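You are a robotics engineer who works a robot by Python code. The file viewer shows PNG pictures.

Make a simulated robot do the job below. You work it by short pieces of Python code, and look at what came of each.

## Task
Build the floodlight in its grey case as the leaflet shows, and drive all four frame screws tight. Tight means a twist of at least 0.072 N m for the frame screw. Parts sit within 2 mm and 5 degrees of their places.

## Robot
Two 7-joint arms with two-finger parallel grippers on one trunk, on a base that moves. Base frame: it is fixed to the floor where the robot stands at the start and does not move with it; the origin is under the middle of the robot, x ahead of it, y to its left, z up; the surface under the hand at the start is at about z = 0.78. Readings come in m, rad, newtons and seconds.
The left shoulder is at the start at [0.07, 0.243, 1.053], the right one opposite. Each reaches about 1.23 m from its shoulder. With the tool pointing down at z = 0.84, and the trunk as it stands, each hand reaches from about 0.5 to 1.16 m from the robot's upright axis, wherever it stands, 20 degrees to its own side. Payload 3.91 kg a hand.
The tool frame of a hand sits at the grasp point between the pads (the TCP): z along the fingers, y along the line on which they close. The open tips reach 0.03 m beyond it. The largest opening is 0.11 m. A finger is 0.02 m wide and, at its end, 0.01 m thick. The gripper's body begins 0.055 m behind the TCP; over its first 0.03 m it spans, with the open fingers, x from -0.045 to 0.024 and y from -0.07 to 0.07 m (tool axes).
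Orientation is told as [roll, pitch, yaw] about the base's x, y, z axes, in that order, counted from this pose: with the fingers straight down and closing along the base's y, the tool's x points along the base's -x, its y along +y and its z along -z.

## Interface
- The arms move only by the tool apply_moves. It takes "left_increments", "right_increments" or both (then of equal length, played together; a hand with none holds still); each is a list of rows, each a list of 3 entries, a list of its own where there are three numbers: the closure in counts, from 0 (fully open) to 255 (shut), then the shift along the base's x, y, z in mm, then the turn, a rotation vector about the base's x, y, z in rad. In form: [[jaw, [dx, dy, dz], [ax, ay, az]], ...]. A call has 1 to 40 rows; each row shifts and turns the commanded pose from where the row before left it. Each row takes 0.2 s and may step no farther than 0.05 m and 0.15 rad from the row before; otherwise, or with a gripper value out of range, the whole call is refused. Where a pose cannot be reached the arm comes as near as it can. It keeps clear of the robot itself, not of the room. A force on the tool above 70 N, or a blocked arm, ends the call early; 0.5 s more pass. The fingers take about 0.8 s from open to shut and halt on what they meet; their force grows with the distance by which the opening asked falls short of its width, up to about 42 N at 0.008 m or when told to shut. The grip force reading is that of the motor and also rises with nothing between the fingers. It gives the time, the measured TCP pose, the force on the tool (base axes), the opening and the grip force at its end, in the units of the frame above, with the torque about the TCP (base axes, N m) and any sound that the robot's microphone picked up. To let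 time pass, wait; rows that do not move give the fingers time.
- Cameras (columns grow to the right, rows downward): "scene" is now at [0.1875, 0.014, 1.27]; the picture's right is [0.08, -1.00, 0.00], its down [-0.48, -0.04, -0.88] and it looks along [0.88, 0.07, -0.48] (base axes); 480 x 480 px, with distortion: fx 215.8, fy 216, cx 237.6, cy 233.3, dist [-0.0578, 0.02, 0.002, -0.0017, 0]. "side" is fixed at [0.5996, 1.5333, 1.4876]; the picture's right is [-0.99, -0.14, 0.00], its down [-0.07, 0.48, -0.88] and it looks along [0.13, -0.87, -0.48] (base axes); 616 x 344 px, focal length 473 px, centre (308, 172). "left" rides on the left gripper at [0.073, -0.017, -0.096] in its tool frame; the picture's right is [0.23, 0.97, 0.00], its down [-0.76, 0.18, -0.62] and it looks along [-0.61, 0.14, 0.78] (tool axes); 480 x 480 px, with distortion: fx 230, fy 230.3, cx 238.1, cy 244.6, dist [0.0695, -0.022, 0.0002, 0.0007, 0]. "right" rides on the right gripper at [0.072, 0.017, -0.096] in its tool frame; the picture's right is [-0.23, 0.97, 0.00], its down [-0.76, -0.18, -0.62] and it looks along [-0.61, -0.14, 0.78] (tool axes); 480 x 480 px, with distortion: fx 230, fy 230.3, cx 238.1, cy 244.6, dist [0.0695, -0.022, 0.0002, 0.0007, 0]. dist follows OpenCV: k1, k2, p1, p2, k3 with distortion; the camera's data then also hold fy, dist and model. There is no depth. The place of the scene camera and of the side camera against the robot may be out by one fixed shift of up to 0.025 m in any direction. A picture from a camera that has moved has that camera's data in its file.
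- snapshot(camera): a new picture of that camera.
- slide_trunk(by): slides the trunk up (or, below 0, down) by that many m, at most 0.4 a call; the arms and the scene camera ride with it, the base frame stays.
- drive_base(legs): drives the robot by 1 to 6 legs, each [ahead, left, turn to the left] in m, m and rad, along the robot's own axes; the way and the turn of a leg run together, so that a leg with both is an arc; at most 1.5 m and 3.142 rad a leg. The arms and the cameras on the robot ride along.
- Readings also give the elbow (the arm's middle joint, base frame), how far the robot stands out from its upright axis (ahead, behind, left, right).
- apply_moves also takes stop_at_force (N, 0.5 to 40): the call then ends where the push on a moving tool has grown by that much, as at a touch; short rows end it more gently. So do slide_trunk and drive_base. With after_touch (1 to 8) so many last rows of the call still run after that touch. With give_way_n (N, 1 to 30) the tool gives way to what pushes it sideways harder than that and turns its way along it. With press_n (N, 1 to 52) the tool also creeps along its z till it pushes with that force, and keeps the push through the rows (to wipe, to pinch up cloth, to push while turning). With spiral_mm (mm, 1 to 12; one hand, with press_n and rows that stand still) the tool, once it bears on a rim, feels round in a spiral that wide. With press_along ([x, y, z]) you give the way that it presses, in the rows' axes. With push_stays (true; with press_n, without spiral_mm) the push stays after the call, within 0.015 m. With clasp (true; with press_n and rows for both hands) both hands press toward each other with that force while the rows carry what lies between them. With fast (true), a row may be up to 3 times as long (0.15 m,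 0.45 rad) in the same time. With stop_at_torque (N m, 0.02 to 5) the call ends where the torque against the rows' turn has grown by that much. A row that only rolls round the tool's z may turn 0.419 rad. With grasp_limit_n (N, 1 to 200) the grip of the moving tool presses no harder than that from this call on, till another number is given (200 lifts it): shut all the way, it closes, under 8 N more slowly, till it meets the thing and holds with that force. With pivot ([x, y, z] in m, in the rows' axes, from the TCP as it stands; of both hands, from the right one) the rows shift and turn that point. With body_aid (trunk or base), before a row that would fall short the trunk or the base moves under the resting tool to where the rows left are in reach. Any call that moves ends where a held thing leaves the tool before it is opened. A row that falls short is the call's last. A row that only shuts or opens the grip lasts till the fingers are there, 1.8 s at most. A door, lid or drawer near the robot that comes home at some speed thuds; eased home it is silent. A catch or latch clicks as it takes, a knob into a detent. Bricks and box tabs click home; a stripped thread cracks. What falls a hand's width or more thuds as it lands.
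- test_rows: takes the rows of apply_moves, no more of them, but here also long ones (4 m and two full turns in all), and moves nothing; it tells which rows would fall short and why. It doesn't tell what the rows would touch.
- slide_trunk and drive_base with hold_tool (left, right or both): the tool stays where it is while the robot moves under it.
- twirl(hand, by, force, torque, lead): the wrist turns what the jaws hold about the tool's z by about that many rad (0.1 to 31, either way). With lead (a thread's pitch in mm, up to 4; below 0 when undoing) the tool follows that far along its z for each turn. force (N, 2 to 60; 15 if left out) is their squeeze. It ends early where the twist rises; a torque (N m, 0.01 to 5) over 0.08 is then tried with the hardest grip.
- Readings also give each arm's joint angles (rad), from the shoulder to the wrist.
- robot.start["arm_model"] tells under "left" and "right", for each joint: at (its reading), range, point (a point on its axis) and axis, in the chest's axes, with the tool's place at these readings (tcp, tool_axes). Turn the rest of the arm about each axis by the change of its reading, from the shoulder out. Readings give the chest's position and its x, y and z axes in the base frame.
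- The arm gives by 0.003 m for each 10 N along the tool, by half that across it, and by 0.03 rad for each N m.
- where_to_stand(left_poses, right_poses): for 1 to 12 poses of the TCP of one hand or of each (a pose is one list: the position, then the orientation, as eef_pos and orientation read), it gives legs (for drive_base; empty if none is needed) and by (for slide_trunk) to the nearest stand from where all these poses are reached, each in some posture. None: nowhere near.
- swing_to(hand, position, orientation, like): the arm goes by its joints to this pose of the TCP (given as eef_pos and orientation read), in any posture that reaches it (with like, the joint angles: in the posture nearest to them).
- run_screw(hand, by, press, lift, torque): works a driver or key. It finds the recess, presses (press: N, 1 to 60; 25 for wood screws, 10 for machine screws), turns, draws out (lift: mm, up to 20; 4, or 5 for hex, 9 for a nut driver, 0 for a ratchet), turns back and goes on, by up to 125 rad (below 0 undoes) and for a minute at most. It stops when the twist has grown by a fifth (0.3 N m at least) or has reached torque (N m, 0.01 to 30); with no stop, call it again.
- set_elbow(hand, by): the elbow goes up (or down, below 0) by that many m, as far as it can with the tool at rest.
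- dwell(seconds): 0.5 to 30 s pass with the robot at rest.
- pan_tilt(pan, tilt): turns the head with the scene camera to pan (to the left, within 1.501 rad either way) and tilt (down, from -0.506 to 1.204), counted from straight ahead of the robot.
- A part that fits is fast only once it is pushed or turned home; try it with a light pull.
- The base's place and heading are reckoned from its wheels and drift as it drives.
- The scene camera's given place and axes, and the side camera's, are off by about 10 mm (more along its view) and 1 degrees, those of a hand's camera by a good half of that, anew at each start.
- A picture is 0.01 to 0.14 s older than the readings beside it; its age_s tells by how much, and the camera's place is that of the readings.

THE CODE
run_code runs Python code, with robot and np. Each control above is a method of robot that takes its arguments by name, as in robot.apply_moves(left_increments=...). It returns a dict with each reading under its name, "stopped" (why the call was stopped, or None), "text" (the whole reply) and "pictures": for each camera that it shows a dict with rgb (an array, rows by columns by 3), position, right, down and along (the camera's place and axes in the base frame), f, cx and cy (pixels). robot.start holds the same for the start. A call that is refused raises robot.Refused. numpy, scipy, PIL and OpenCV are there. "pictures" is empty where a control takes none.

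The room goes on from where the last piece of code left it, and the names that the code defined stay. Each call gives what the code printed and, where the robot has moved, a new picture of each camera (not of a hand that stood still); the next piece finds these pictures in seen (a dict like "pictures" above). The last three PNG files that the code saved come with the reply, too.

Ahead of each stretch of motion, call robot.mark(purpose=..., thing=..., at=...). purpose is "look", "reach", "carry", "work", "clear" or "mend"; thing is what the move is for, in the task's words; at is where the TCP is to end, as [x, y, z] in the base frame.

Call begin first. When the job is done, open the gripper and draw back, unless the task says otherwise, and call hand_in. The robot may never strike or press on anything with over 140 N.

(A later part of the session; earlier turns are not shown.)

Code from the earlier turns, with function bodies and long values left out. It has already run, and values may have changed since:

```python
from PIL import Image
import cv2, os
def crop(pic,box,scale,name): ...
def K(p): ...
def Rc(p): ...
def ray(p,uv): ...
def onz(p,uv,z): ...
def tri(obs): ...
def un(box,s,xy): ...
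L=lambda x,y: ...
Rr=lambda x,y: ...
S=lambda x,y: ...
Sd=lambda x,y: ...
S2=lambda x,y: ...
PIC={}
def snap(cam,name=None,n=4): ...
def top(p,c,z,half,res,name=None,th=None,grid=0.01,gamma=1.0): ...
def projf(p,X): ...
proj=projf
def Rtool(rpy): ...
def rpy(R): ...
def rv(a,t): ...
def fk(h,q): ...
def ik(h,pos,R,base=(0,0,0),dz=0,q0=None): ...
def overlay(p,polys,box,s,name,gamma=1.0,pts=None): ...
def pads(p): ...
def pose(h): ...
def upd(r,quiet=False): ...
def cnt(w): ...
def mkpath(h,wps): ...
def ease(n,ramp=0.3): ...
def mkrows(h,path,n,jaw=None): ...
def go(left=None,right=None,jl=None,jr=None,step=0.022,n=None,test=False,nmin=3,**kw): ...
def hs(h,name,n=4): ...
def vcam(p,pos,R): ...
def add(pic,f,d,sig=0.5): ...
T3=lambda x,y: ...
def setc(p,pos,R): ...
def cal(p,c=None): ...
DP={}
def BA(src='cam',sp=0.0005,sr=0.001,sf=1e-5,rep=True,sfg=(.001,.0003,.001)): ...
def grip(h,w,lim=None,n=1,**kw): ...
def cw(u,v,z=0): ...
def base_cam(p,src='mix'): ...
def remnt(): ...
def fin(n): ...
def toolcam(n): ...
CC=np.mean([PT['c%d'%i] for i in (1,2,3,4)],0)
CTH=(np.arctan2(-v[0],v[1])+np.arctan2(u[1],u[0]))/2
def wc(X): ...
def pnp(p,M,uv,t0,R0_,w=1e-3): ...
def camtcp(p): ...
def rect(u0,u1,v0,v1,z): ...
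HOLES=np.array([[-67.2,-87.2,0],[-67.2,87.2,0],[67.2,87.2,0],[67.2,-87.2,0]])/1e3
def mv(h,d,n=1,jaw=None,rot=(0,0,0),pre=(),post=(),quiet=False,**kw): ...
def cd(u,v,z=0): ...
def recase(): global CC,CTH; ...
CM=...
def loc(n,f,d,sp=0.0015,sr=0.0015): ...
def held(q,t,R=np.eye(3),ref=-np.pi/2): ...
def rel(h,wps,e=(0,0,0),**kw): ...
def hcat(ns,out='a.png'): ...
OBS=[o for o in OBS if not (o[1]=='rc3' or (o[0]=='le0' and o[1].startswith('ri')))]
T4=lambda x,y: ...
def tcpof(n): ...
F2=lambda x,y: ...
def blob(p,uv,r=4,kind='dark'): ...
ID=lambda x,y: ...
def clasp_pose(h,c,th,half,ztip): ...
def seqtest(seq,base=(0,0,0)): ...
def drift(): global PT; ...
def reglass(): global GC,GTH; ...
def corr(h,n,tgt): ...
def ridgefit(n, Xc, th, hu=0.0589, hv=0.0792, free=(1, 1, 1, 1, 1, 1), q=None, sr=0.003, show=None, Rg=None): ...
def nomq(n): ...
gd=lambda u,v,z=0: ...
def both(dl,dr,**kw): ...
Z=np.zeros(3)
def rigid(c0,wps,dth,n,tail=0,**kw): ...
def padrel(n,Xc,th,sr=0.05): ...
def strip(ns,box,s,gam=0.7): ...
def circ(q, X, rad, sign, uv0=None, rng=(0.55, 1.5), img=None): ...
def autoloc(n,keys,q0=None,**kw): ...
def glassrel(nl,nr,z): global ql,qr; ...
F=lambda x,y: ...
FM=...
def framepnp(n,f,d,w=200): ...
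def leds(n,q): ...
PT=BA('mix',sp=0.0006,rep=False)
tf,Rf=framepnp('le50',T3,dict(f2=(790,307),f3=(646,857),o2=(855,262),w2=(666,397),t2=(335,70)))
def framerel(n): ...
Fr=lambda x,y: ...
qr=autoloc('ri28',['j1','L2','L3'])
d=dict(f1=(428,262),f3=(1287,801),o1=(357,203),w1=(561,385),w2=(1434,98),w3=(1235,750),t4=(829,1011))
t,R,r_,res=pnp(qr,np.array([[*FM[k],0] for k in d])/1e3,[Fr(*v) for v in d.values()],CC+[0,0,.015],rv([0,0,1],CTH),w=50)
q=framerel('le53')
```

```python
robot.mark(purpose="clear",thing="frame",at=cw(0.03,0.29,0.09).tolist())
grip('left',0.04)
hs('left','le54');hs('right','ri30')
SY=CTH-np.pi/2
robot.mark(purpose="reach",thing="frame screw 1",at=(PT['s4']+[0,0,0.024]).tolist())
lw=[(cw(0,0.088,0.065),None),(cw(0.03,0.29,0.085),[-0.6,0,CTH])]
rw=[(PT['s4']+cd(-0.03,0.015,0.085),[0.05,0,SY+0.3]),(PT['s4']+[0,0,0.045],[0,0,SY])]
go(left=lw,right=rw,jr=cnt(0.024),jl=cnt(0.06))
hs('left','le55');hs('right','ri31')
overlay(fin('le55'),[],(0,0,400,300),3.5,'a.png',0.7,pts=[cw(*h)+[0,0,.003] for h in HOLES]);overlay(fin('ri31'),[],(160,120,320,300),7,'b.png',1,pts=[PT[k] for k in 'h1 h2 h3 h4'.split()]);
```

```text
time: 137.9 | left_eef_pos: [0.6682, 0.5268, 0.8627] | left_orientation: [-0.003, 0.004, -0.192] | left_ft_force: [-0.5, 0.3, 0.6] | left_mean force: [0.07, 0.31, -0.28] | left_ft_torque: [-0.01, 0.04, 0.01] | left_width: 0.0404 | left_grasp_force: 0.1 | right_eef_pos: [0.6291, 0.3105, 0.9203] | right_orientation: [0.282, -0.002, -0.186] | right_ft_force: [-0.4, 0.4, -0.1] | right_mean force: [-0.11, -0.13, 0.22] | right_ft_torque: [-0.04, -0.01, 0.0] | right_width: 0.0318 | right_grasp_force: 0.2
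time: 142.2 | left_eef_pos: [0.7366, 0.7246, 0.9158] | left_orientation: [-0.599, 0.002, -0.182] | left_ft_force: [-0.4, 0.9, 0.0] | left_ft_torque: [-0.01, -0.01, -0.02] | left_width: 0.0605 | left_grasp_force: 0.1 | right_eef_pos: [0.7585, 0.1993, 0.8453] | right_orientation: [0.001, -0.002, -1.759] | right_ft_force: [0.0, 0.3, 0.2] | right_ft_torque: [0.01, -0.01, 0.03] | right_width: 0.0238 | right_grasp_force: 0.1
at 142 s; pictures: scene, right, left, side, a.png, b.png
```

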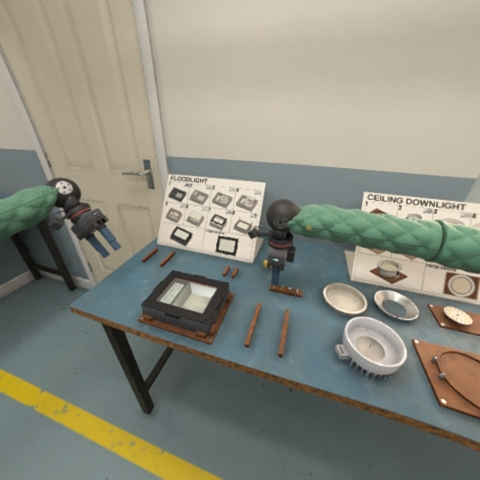

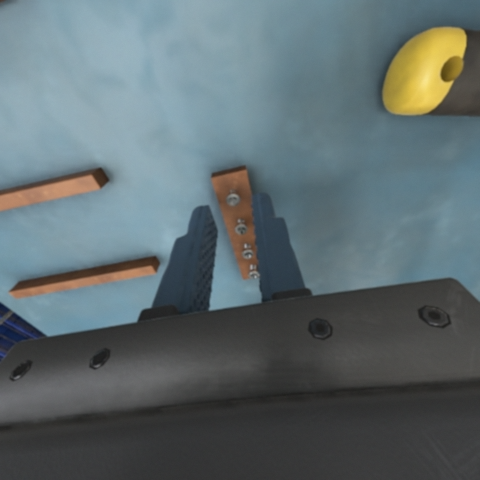

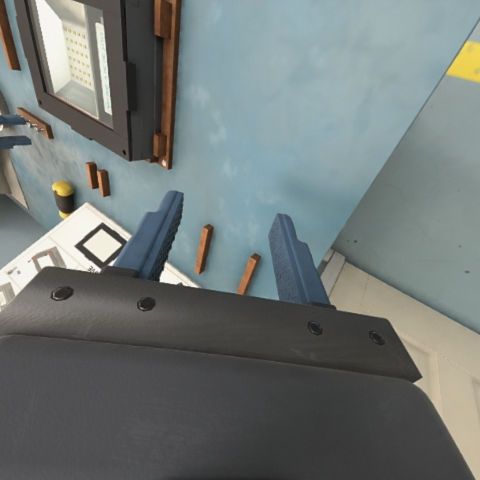

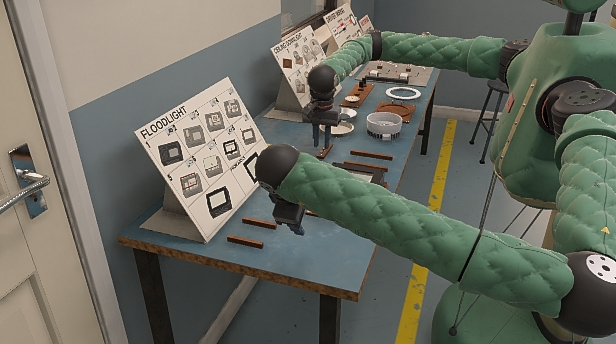

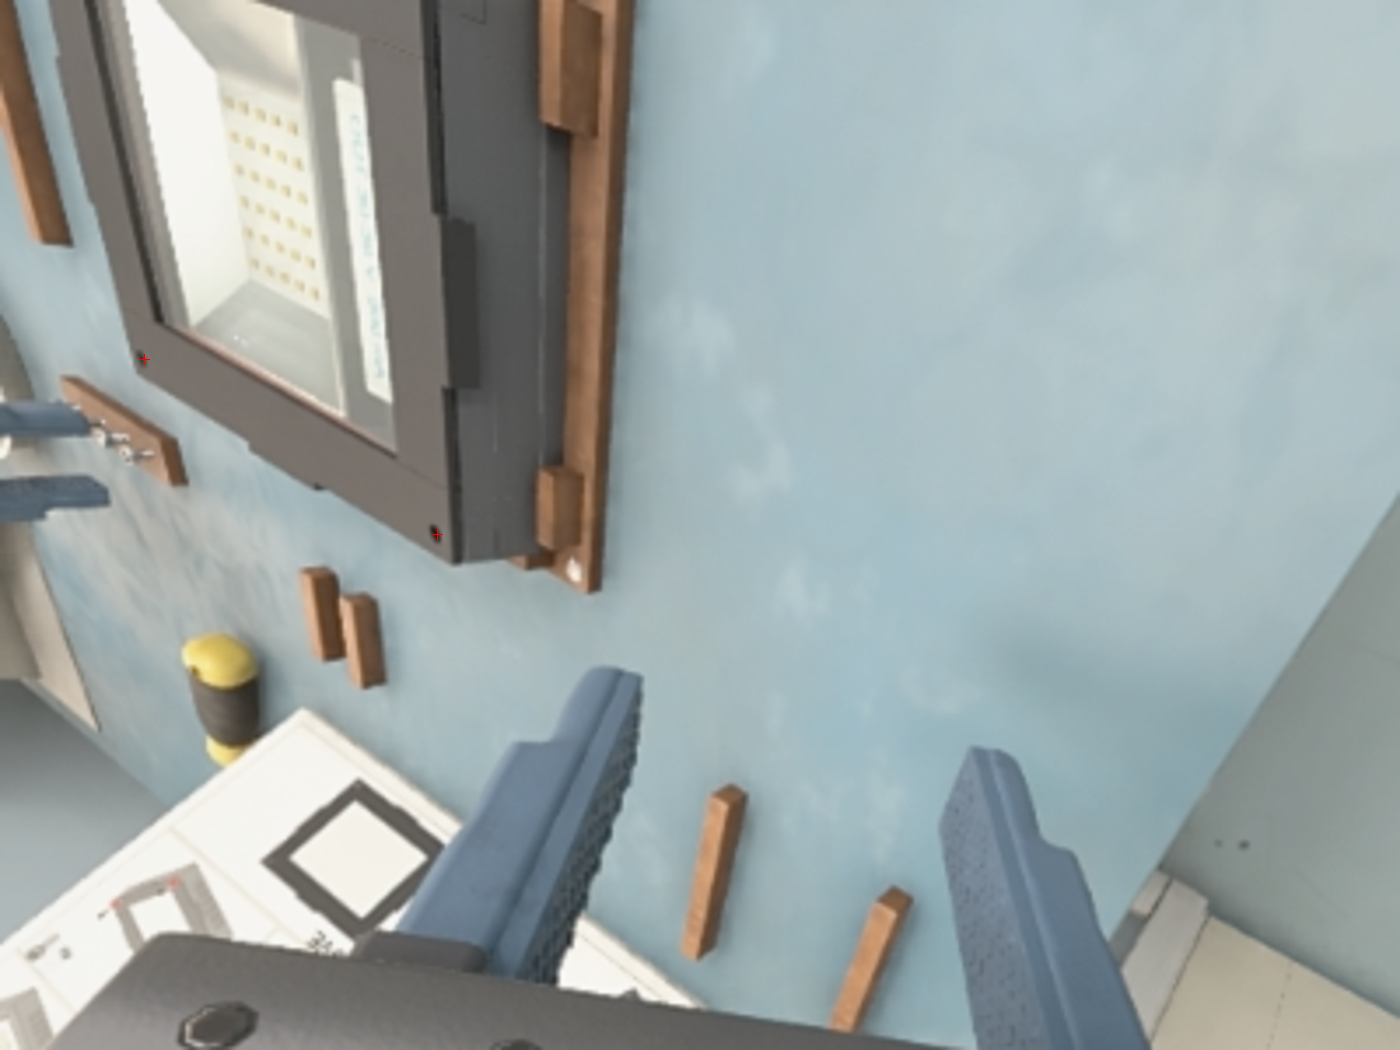

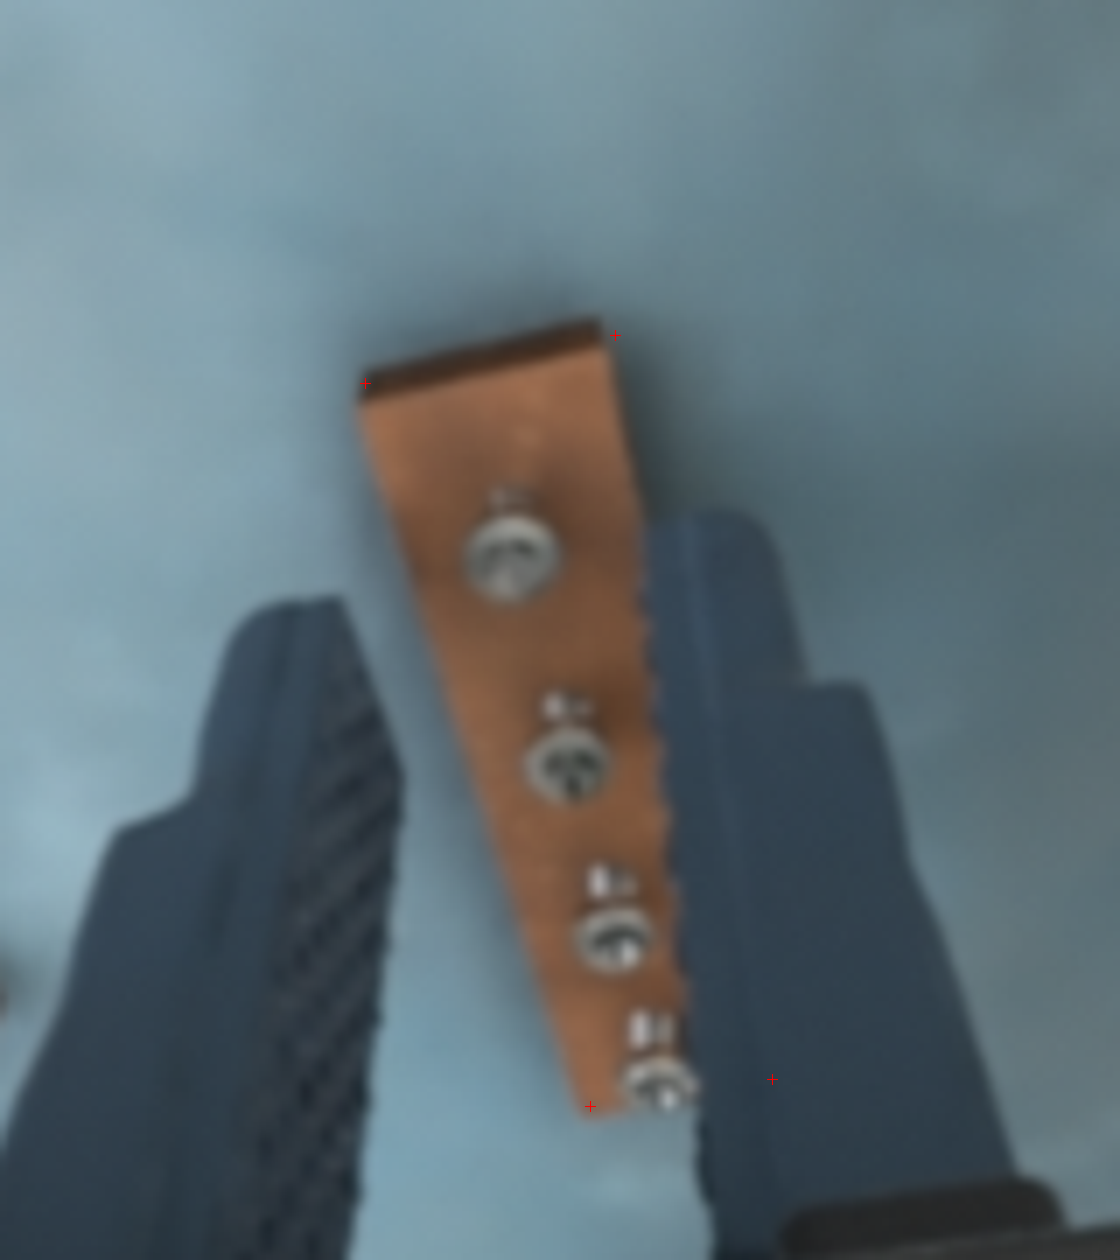

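```python
F=lambda x,y:un((160,120),7,(x,y))
add('ri31',F,dict(s4=(512,561),s3=(568,766),s2=(614,939),s1=(659,1085),h4=(358,406),h3=(606,343),h1=(584,1120)),0.4)
add('le55',lambda x,y:un((0,0),3.5,(x,y)),dict(j3=(573,570),s4=(128,454),s3=(102,436),lbr=(304,708),h3=(170,487),h4=(160,432),h1=(60,377),fbr=(358,778),ftr=(260,862),ftl=(359,937),F3=(435,533),F4=(141,358)))
OBS=[o for o in OBS if not (o[0] in ('ri13','ri14','ri6','le0') and o[1][0]=='s')]
PT=BA('mix',sp=0.0006,rep=False);recase();print(DP['ri31']*1e3)
for k in 's1 s2 s3 s4 h1 h2 h3 h4'.split(): print(k,(wc(PT[k])*1e3).round(1),PT[k])
q=tcpof('ri31');print('s4 in tool',(PT['s4']-q['tcp'])@q['R']*1e3)
print('head dia',np.linalg.norm(onz(q,F(463,565),PT['s4'][2])-onz(q,F(561,555),PT['s4'][2])),'shank',np.linalg.norm(onz(q,F(589,885),.793)-onz(q,F(636,880),.793)))
print('gasket top in tool at table touch',[(onz(toolcam('ri3'),T3(*a),z)*1e3).round(1) for z in (.026,.027,.028) for a in [(588,308),(743,851)]])
crop(PIC['le3'],(0,0,70,50),14,'a.png');crop(PIC['le23'],(0,245,50,285),14,'b.png');hcat(['a.png','b.png'])
```

```text
mix 0.0006 cost 396.9464352577137 [ 0.0063  0.0013 -0.0127  0.0031  0.0041 -0.0059] [0.0028 0.0015 0.0045 0.0055 0.0025 0.0005] fg,df [-0.0005  0.0009 -0.0017  0.     -0.      0.    ] 
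 sd [0.0002 0.0004 0.0006 0.0008 0.0007 0.0007 0.0002 0.0005 0.0006 0.0012 0.0011 0.0009] [0.0001 0.0002 0.0007 0.     0.     0.    ]
[0.6528 0.4436 0.8318] -10.775873326596189
[ 0.615  -0.7936  0.2264  0.6924  0.3603 -0.1072]
s1 [ 149.9 -291.1  -32.5] [0.7457 0.1297 0.7992]
s2 [ 149.6 -267.   -32.4] [0.7499 0.1534 0.7994]
s3 [ 149.5 -242.9  -32.4] [0.7543 0.177  0.7994]
s4 [ 149.6 -219.   -32.3] [0.7588 0.2006 0.7995]
h1 [ 137.9 -305.   -42.4] [0.7313 0.1182 0.7894]
h2 [ 161.9 -304.7  -42. ] [0.755  0.114  0.7898]
h3 [ 161.9 -204.6  -42.3] [0.7736 0.2123 0.7895]
h4 [ 137.6 -205.2  -43.5] [0.7497 0.2164 0.7883]
s4 in tool [ 1.0089 -0.4735 44.65  ]
head dia 0.00928745252698757 shank 0.005405232694982848
gasket top in tool at table touch [array([59. , -2.4, 26. ]), array([-59.8,  -4. ,  26. ]), array([59. , -2.6, 27. ]), array([-60.8,  -4.2,  27. ]), array([58.9, -2.7, 28. ]), array([-61.9,  -4.3,  28. ])]
at 142 s; pictures: a.png
```

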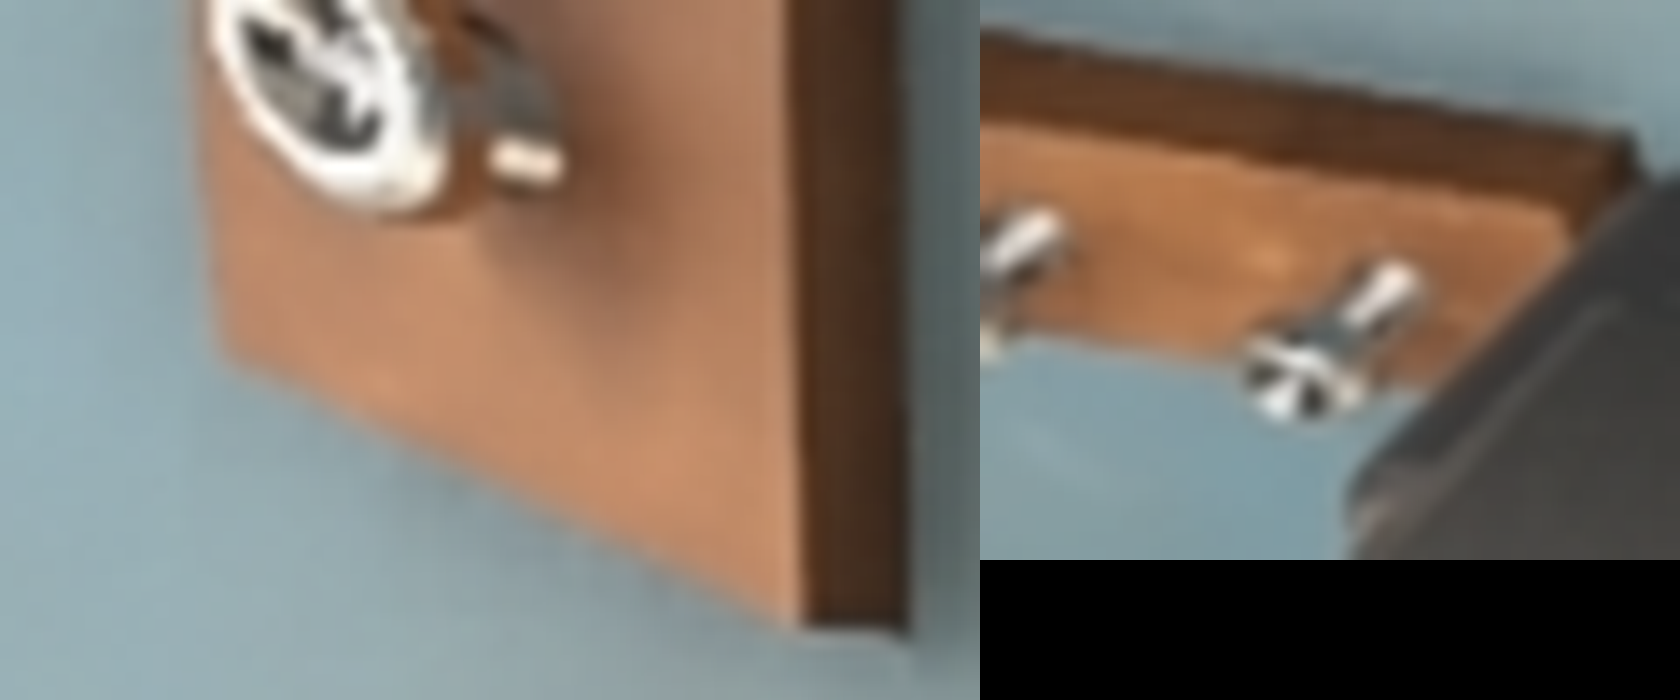

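```python
d=(PT['s4']-q['tcp']+[0,0,0.0255])*1e3;print(d)
rel('right',[d],[0,0.002,0],n=4,jr=cnt(0.018))
hs('right','ri32')
overlay(toolcam('ri32'),[],(190,160,280,280),9,'a.png',0.8,pts=[[0,0,0.0255]])
```

```text
[ -0.2494   1.0189 -19.1516]
time: 143.2 | left_eef_pos: [0.7366, 0.7246, 0.9158] | left_orientation: [-0.599, 0.002, -0.182] | left_ft_force: [0.4, -0.5, 0.4] | left_ft_torque: [-0.02, 0.0, 0.01] | left_width: 0.0605 | left_grasp_force: 0.1 | right_eef_pos: [0.7571, 0.2027, 0.8279] | right_orientation: [0.001, -0.004, -1.759] | right_ft_force: [-0.5, 0.7, -0.5] | right_ft_torque: [0.02, -0.01, -0.04] | right_width: 0.018 | right_grasp_force: 0.2
at 143 s; pictures: scene, right, side, a.png
```

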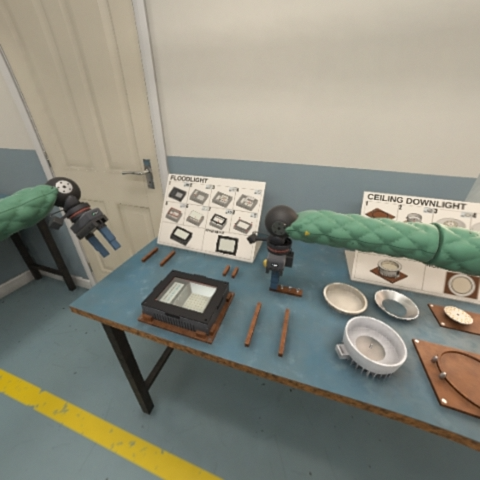

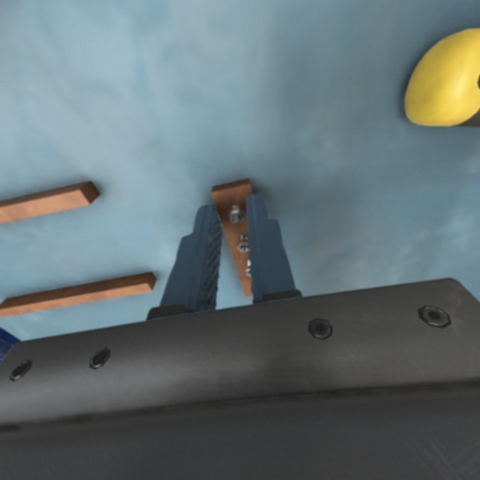

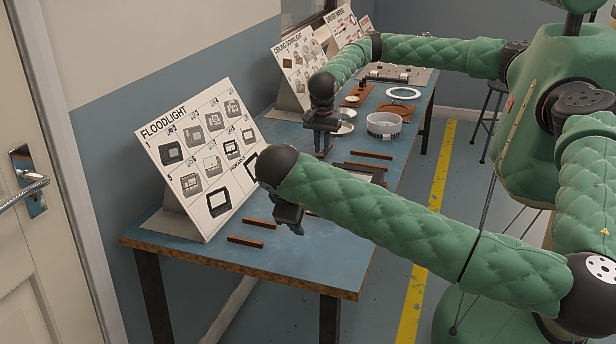

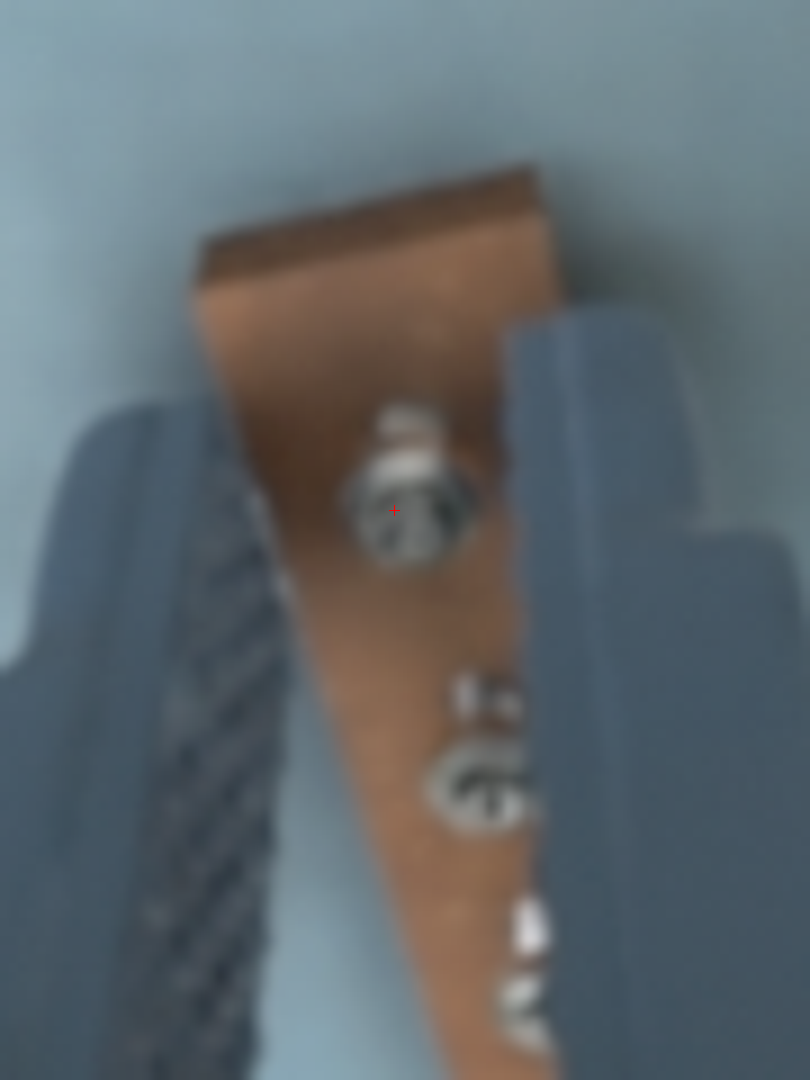

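```python
F9=lambda x,y:un((190,160),9,(x,y))
q=loc('ri32',F9,dict(s4=(409,514),s3=(486,787),h4=(194,295),h3=(545,209)),sp=0.0007)
d=(PT['s4']-q['tcp']+[0,0,0.0255])*1e3;print(d)
mv('right',d*[0.8,0.7,1],post=[Z])
hs('right','ri33')
grip('right',255,lim=15)
hs('right','ri34')
Image.fromarray(np.hstack([np.array(overlay(toolcam(n),[],(205,170,265,260),9,None,0.8,pts=[[0,0,0.0255]])) for n in ('ri33','ri34')])).save('a.png')
```

```text
loc corr [ 1.14 -0.19 -0.63  0.11 -0.26 -0.18] res [ 0.3  0.1  0.1 -0.2 -0.1 -0.4 -0.1  0.4]
[ 0.6034 -1.4879 -1.0637]
time: 143.8 | left_eef_pos: [0.7366, 0.7245, 0.9158] | left_orientation: [-0.599, 0.002, -0.182] | left_ft_force: [0.5, -0.5, -0.3] | left_ft_torque: [0.0, 0.02, 0.03] | left_width: 0.0605 | left_grasp_force: 0.1 | right_eef_pos: [0.7574, 0.2004, 0.8237] | right_orientation: [0.001, -0.002, -1.759] | right_ft_force: [0.1, -0.2, 0.6] | right_ft_torque: [0.02, 0.02, -0.02] | right_width: 0.018 | right_grasp_force: 0.1
time: 145.0 | left_eef_pos: [0.7365, 0.7244, 0.9159] | left_orientation: [-0.599, 0.002, -0.182] | left_ft_force: [0.1, 0.0, 0.0] | left_mean force: [-0.03, -0.2, 0.02] | left_ft_torque: [-0.03, 0.01, 0.03] | left_width: 0.0605 | left_grasp_force: 0.1 | right_eef_pos: [0.7574, 0.2, 0.824] | right_orientation: [-0.005, 0.001, -1.76] | right_ft_force: [0.3, 0.3, 1.7] | right_mean force: [-0.14, 0.15, 0.26] | right_ft_torque: [0.02, 0.02, -0.01] | right_width: 0.0078 | right_grasp_force: 30.2
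at 145 s; pictures: scene, right, side, a.png
```

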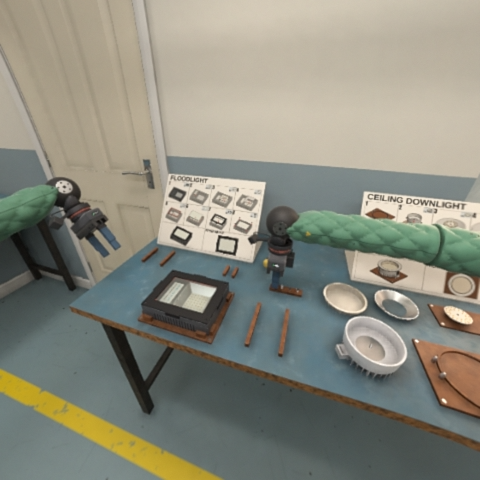

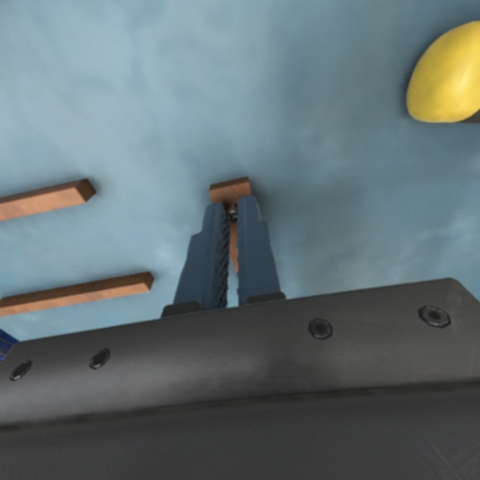

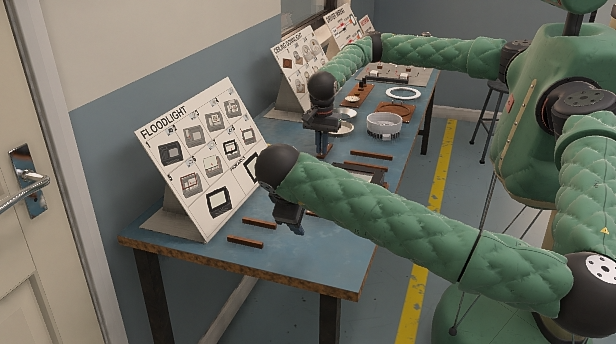

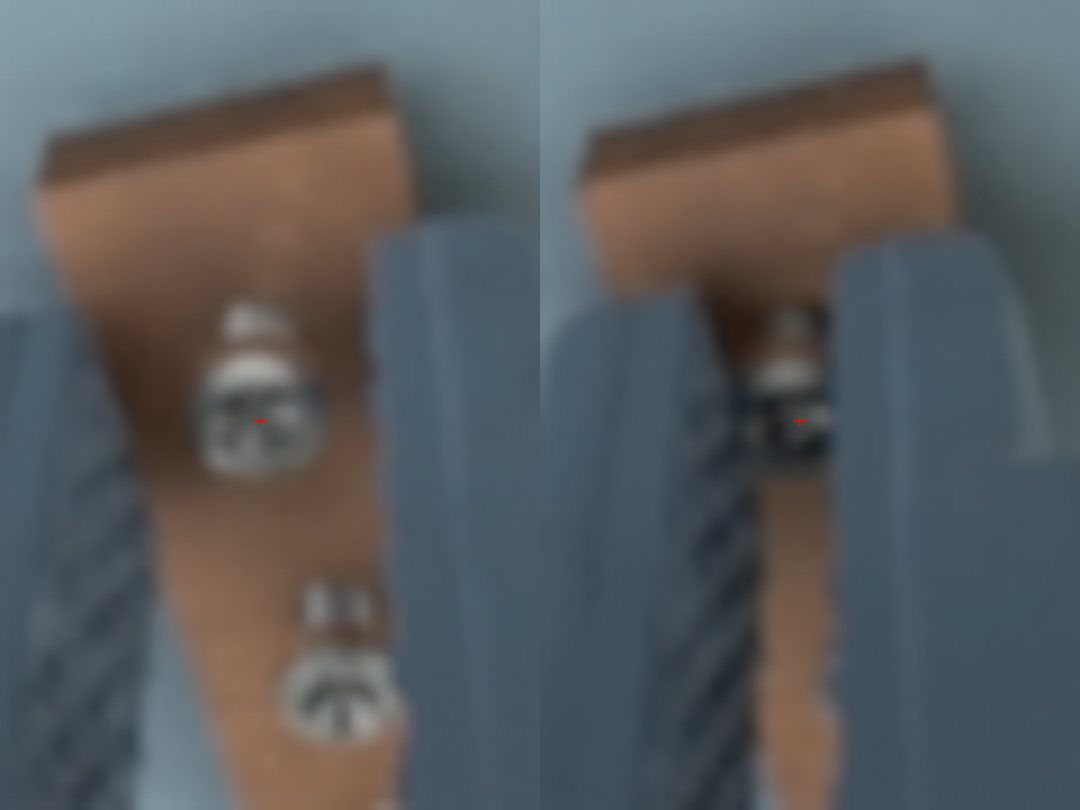

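```python
HP={i+1:cw(*(np.array(CM['c%d'%(i+1)])/1e3))+[0,0,0.003] for i in range(4)}
robot.mark(purpose="carry",thing="frame screw 1",at=(HP[4]+[0,0,0.038]).tolist())
mv('right',[0,0,16],n=4,pre=[[0,0,2]],stop_at_force=6)
hs('right','ri35')
p0=pose('right')[0]
go(right=[(p0+cd(-0.01,0.015,0.04),None),(HP[4]+cd(0.01,-0.02,0.066),[0,0,SY]),(HP[4]+cd(0,-0.0007,0.051),None)])
hs('right','ri36');hs('left','le56')
overlay(fin('ri36'),[],(0,0,480,330),3,'a.png',0.7,pts=[HP[4],HP[1]])
overlay(toolcam('ri35'),[],(205,170,265,260),9,'b.png',0.7,pts=[[0,0,0.0245],[0,0,0.0425]]);overlay(fin('ri36'),[],(205,170,265,260),9,'c.png',0.7);overlay(fin('le56'),[],(0,60,70,150),9,'d.png',0.7);hcat(['b.png','c.png','d.png'],'b.png')
```

```text
time: 146.5 | left_eef_pos: [0.7365, 0.7245, 0.9159] | left_orientation: [-0.599, 0.002, -0.182] | left_ft_force: [0.4, 0.0, 0.4] | left_ft_torque: [0.02, 0.02, -0.03] | left_width: 0.0605 | left_grasp_force: 0.1 | right_eef_pos: [0.757, 0.1996, 0.8413] | right_orientation: [-0.005, -0.001, -1.76] | right_ft_force: [0.1, -0.1, -0.2] | right_ft_torque: [0.01, 0.01, 0.03] | right_width: 0.0078 | right_grasp_force: 29.7
time: 148.7 | left_eef_pos: [0.7366, 0.7245, 0.9159] | left_orientation: [-0.599, 0.002, -0.182] | left_ft_force: [-0.1, -0.4, 0.8] | left_ft_torque: [0.0, 0.0, 0.01] | left_width: 0.0605 | left_grasp_force: 0.1 | right_eef_pos: [0.703, 0.3466, 0.8872] | right_orientation: [0.004, -0.003, -1.76] | right_ft_force: [0.2, -0.4, -0.6] | right_ft_torque: [-0.01, 0.02, 0.0] | right_width: 0.0078 | right_grasp_force: 29.8
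at 149 s; pictures: scene, right, side, a.png, b.png
```

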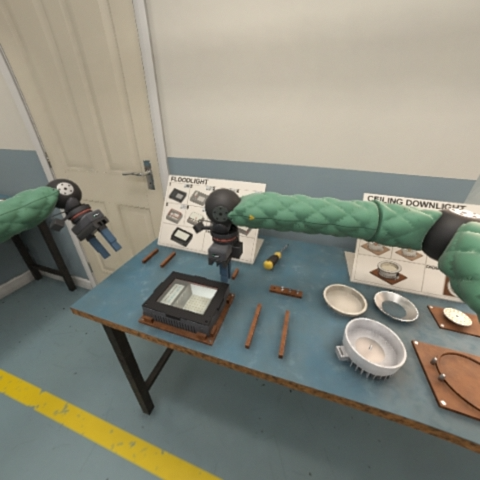

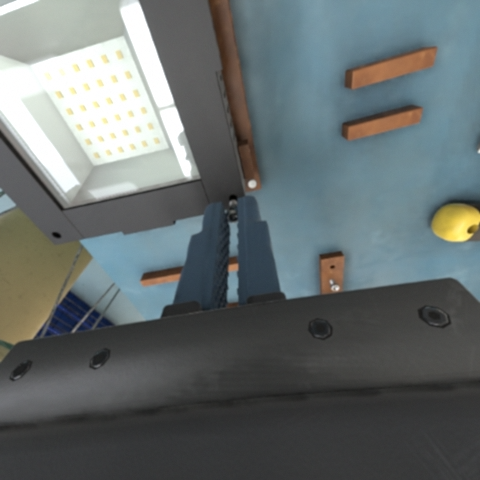

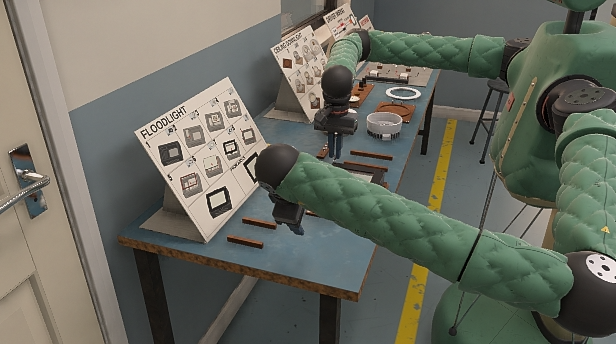

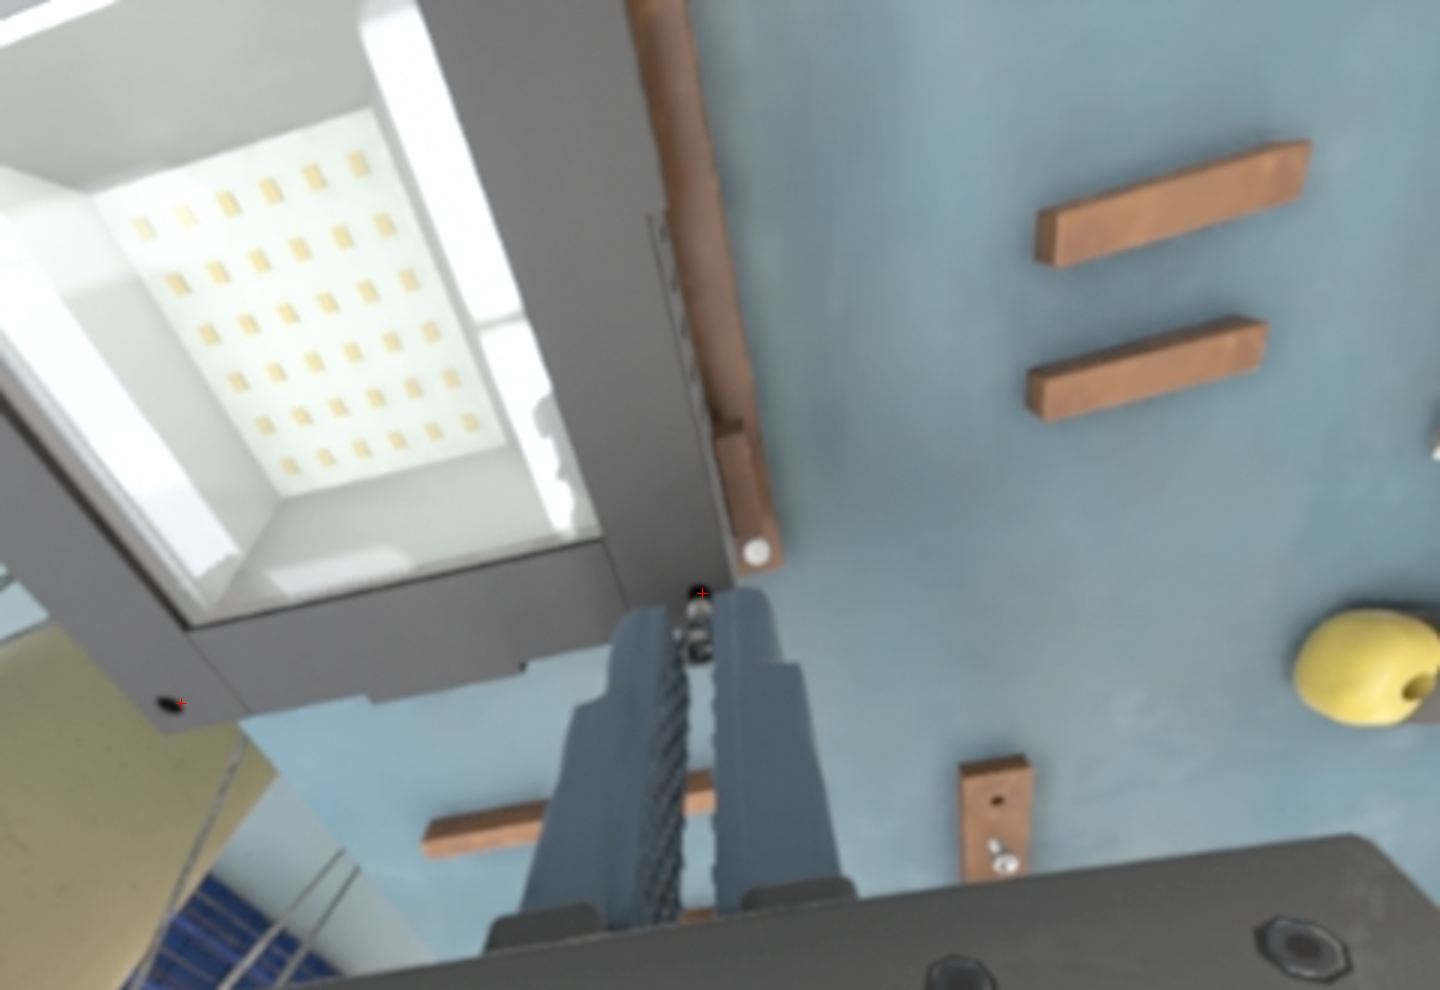

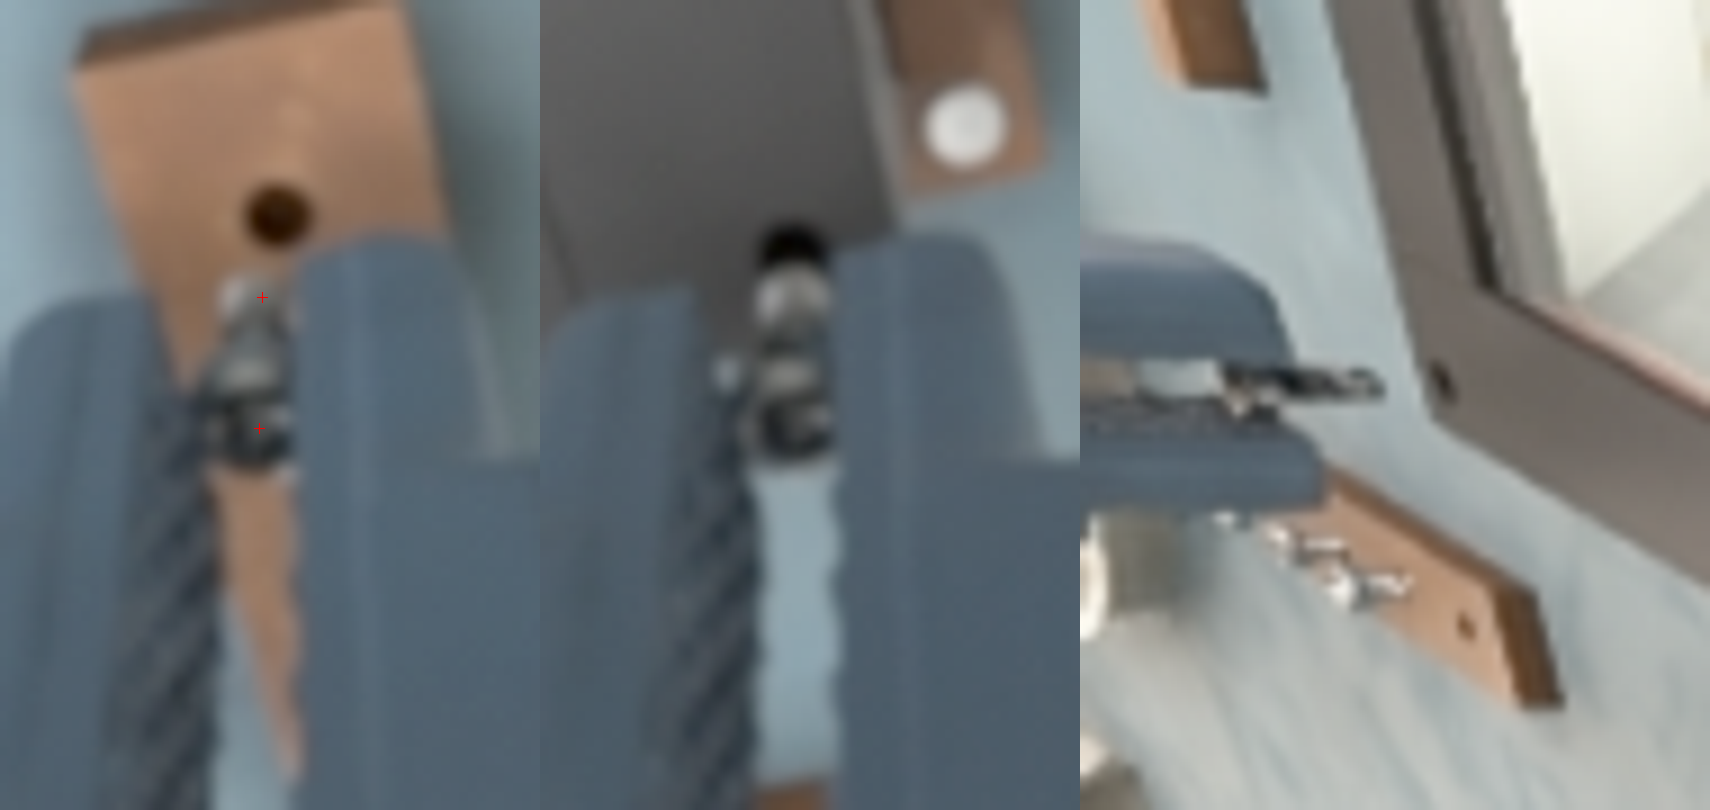

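```python
import inspect
print(pose('right'), pose('left')[0])
print({k:np.round(v,4) for k,v in HP.items()})
```

```text
(array([0.703 , 0.3466, 0.8872]), array([[ 0.1881,  0.9821,  0.0034],
       [ 0.9821, -0.1881, -0.0037],
       [-0.003 ,  0.004 , -1.    ]])) [0.7366 0.7245 0.9159]
{1: array([0.5709, 0.3708, 0.8348]), 2: array([0.6034, 0.5415, 0.8348]), 3: array([0.7348, 0.5165, 0.8348]), 4: array([0.7023, 0.3458, 0.8348])}
at 149 s; pictures: none, as the robot has not moved
```

```python
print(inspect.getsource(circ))
q=autoloc('ri36',['L1','L2','L3','L4'])
tip=q['tcp']+q['R']@np.array([0.0008,-0.0002,0.0425])
print('tip',tip,'hole',HP[4],(HP[4]-tip)*1e3)
def ring(X,r,n=24):
    a=np.linspace(0,2*np.pi,n+1);return np.array([X+[r*np.cos(t),r*np.sin(t),0] for t in a])
overlay(q,[ring(HP[4],0.0027),ring(tip,0.0025)],(180,150,300,270),8,'a.png',0.7,pts=[HP[4],tip])
crop(PIC['ri36'],(180,150,300,270),8,'b.png')
hcat(['a.png','b.png'],'c.png')
import os;os.remove('a.png');os.remove('b.png')
```

```text
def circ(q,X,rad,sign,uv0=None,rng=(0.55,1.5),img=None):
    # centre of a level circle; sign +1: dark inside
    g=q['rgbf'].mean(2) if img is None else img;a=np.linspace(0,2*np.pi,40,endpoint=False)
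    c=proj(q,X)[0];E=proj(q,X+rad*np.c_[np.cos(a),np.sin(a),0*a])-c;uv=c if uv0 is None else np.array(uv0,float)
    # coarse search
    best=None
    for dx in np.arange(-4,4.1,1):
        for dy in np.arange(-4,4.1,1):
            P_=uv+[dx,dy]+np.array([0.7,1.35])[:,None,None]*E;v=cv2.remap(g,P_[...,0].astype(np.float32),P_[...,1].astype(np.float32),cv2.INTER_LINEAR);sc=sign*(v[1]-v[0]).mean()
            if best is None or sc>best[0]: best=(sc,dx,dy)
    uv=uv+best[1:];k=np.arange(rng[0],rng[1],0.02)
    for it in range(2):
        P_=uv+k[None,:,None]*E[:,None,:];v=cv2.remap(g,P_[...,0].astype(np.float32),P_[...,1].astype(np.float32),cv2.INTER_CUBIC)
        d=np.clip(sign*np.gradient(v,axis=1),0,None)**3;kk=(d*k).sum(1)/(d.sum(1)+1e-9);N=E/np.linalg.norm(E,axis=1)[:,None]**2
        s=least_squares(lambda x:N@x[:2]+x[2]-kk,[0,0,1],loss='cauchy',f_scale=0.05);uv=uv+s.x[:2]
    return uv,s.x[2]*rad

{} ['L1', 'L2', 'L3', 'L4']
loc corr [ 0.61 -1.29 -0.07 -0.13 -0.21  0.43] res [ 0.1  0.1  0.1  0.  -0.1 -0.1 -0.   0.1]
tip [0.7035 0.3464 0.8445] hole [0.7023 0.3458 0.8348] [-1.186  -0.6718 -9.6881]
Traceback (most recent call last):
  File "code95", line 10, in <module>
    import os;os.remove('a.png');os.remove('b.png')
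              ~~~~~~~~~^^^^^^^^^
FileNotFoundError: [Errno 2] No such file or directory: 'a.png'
at 149 s; pictures: c.png
```

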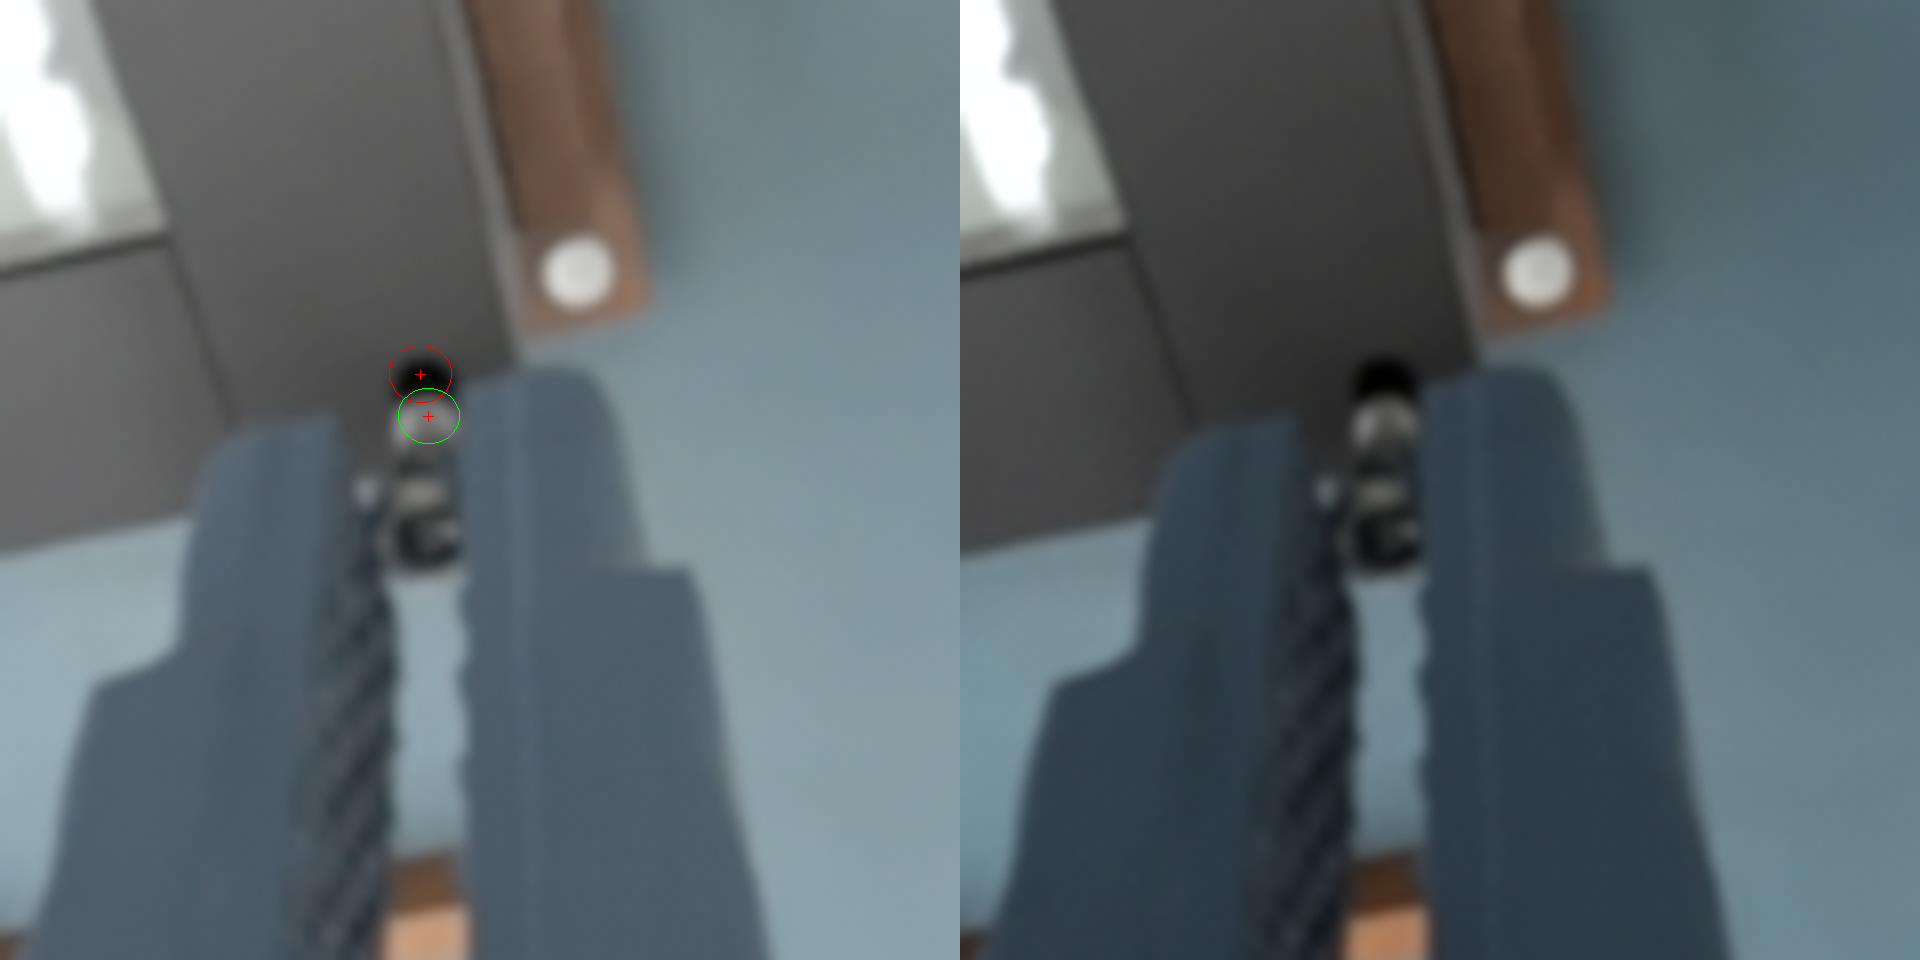

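```python
f8=un((180,150),8,(425,385));print(f8)
Hh=onz(q,f8,HP[4][2]);print(Hh,(Hh-tip)*1e3)
ql=fin('le56');uv=proj(ql,HP[4])[0];print(uv)
box=(int(uv[0]-30),int(uv[1]-35),int(uv[0]+30),int(uv[1]+25))
overlay(ql,[ring(HP[4],0.0027),ring(tip,0.0025),np.array([tip+[0,0,.02],tip-[0,0,0.0097]])],box,14,'a.png',0.7)
overlay(ql,[],box,14,'b.png',0.7)
hcat(['a.png','b.png'],'c.png')
```

```text
(232.625, 197.625)
[0.7022 0.3447 0.8348] [-1.2645 -1.7424 -9.6881]
[ 41.0885 102.1427]
at 149 s; pictures: c.png
```

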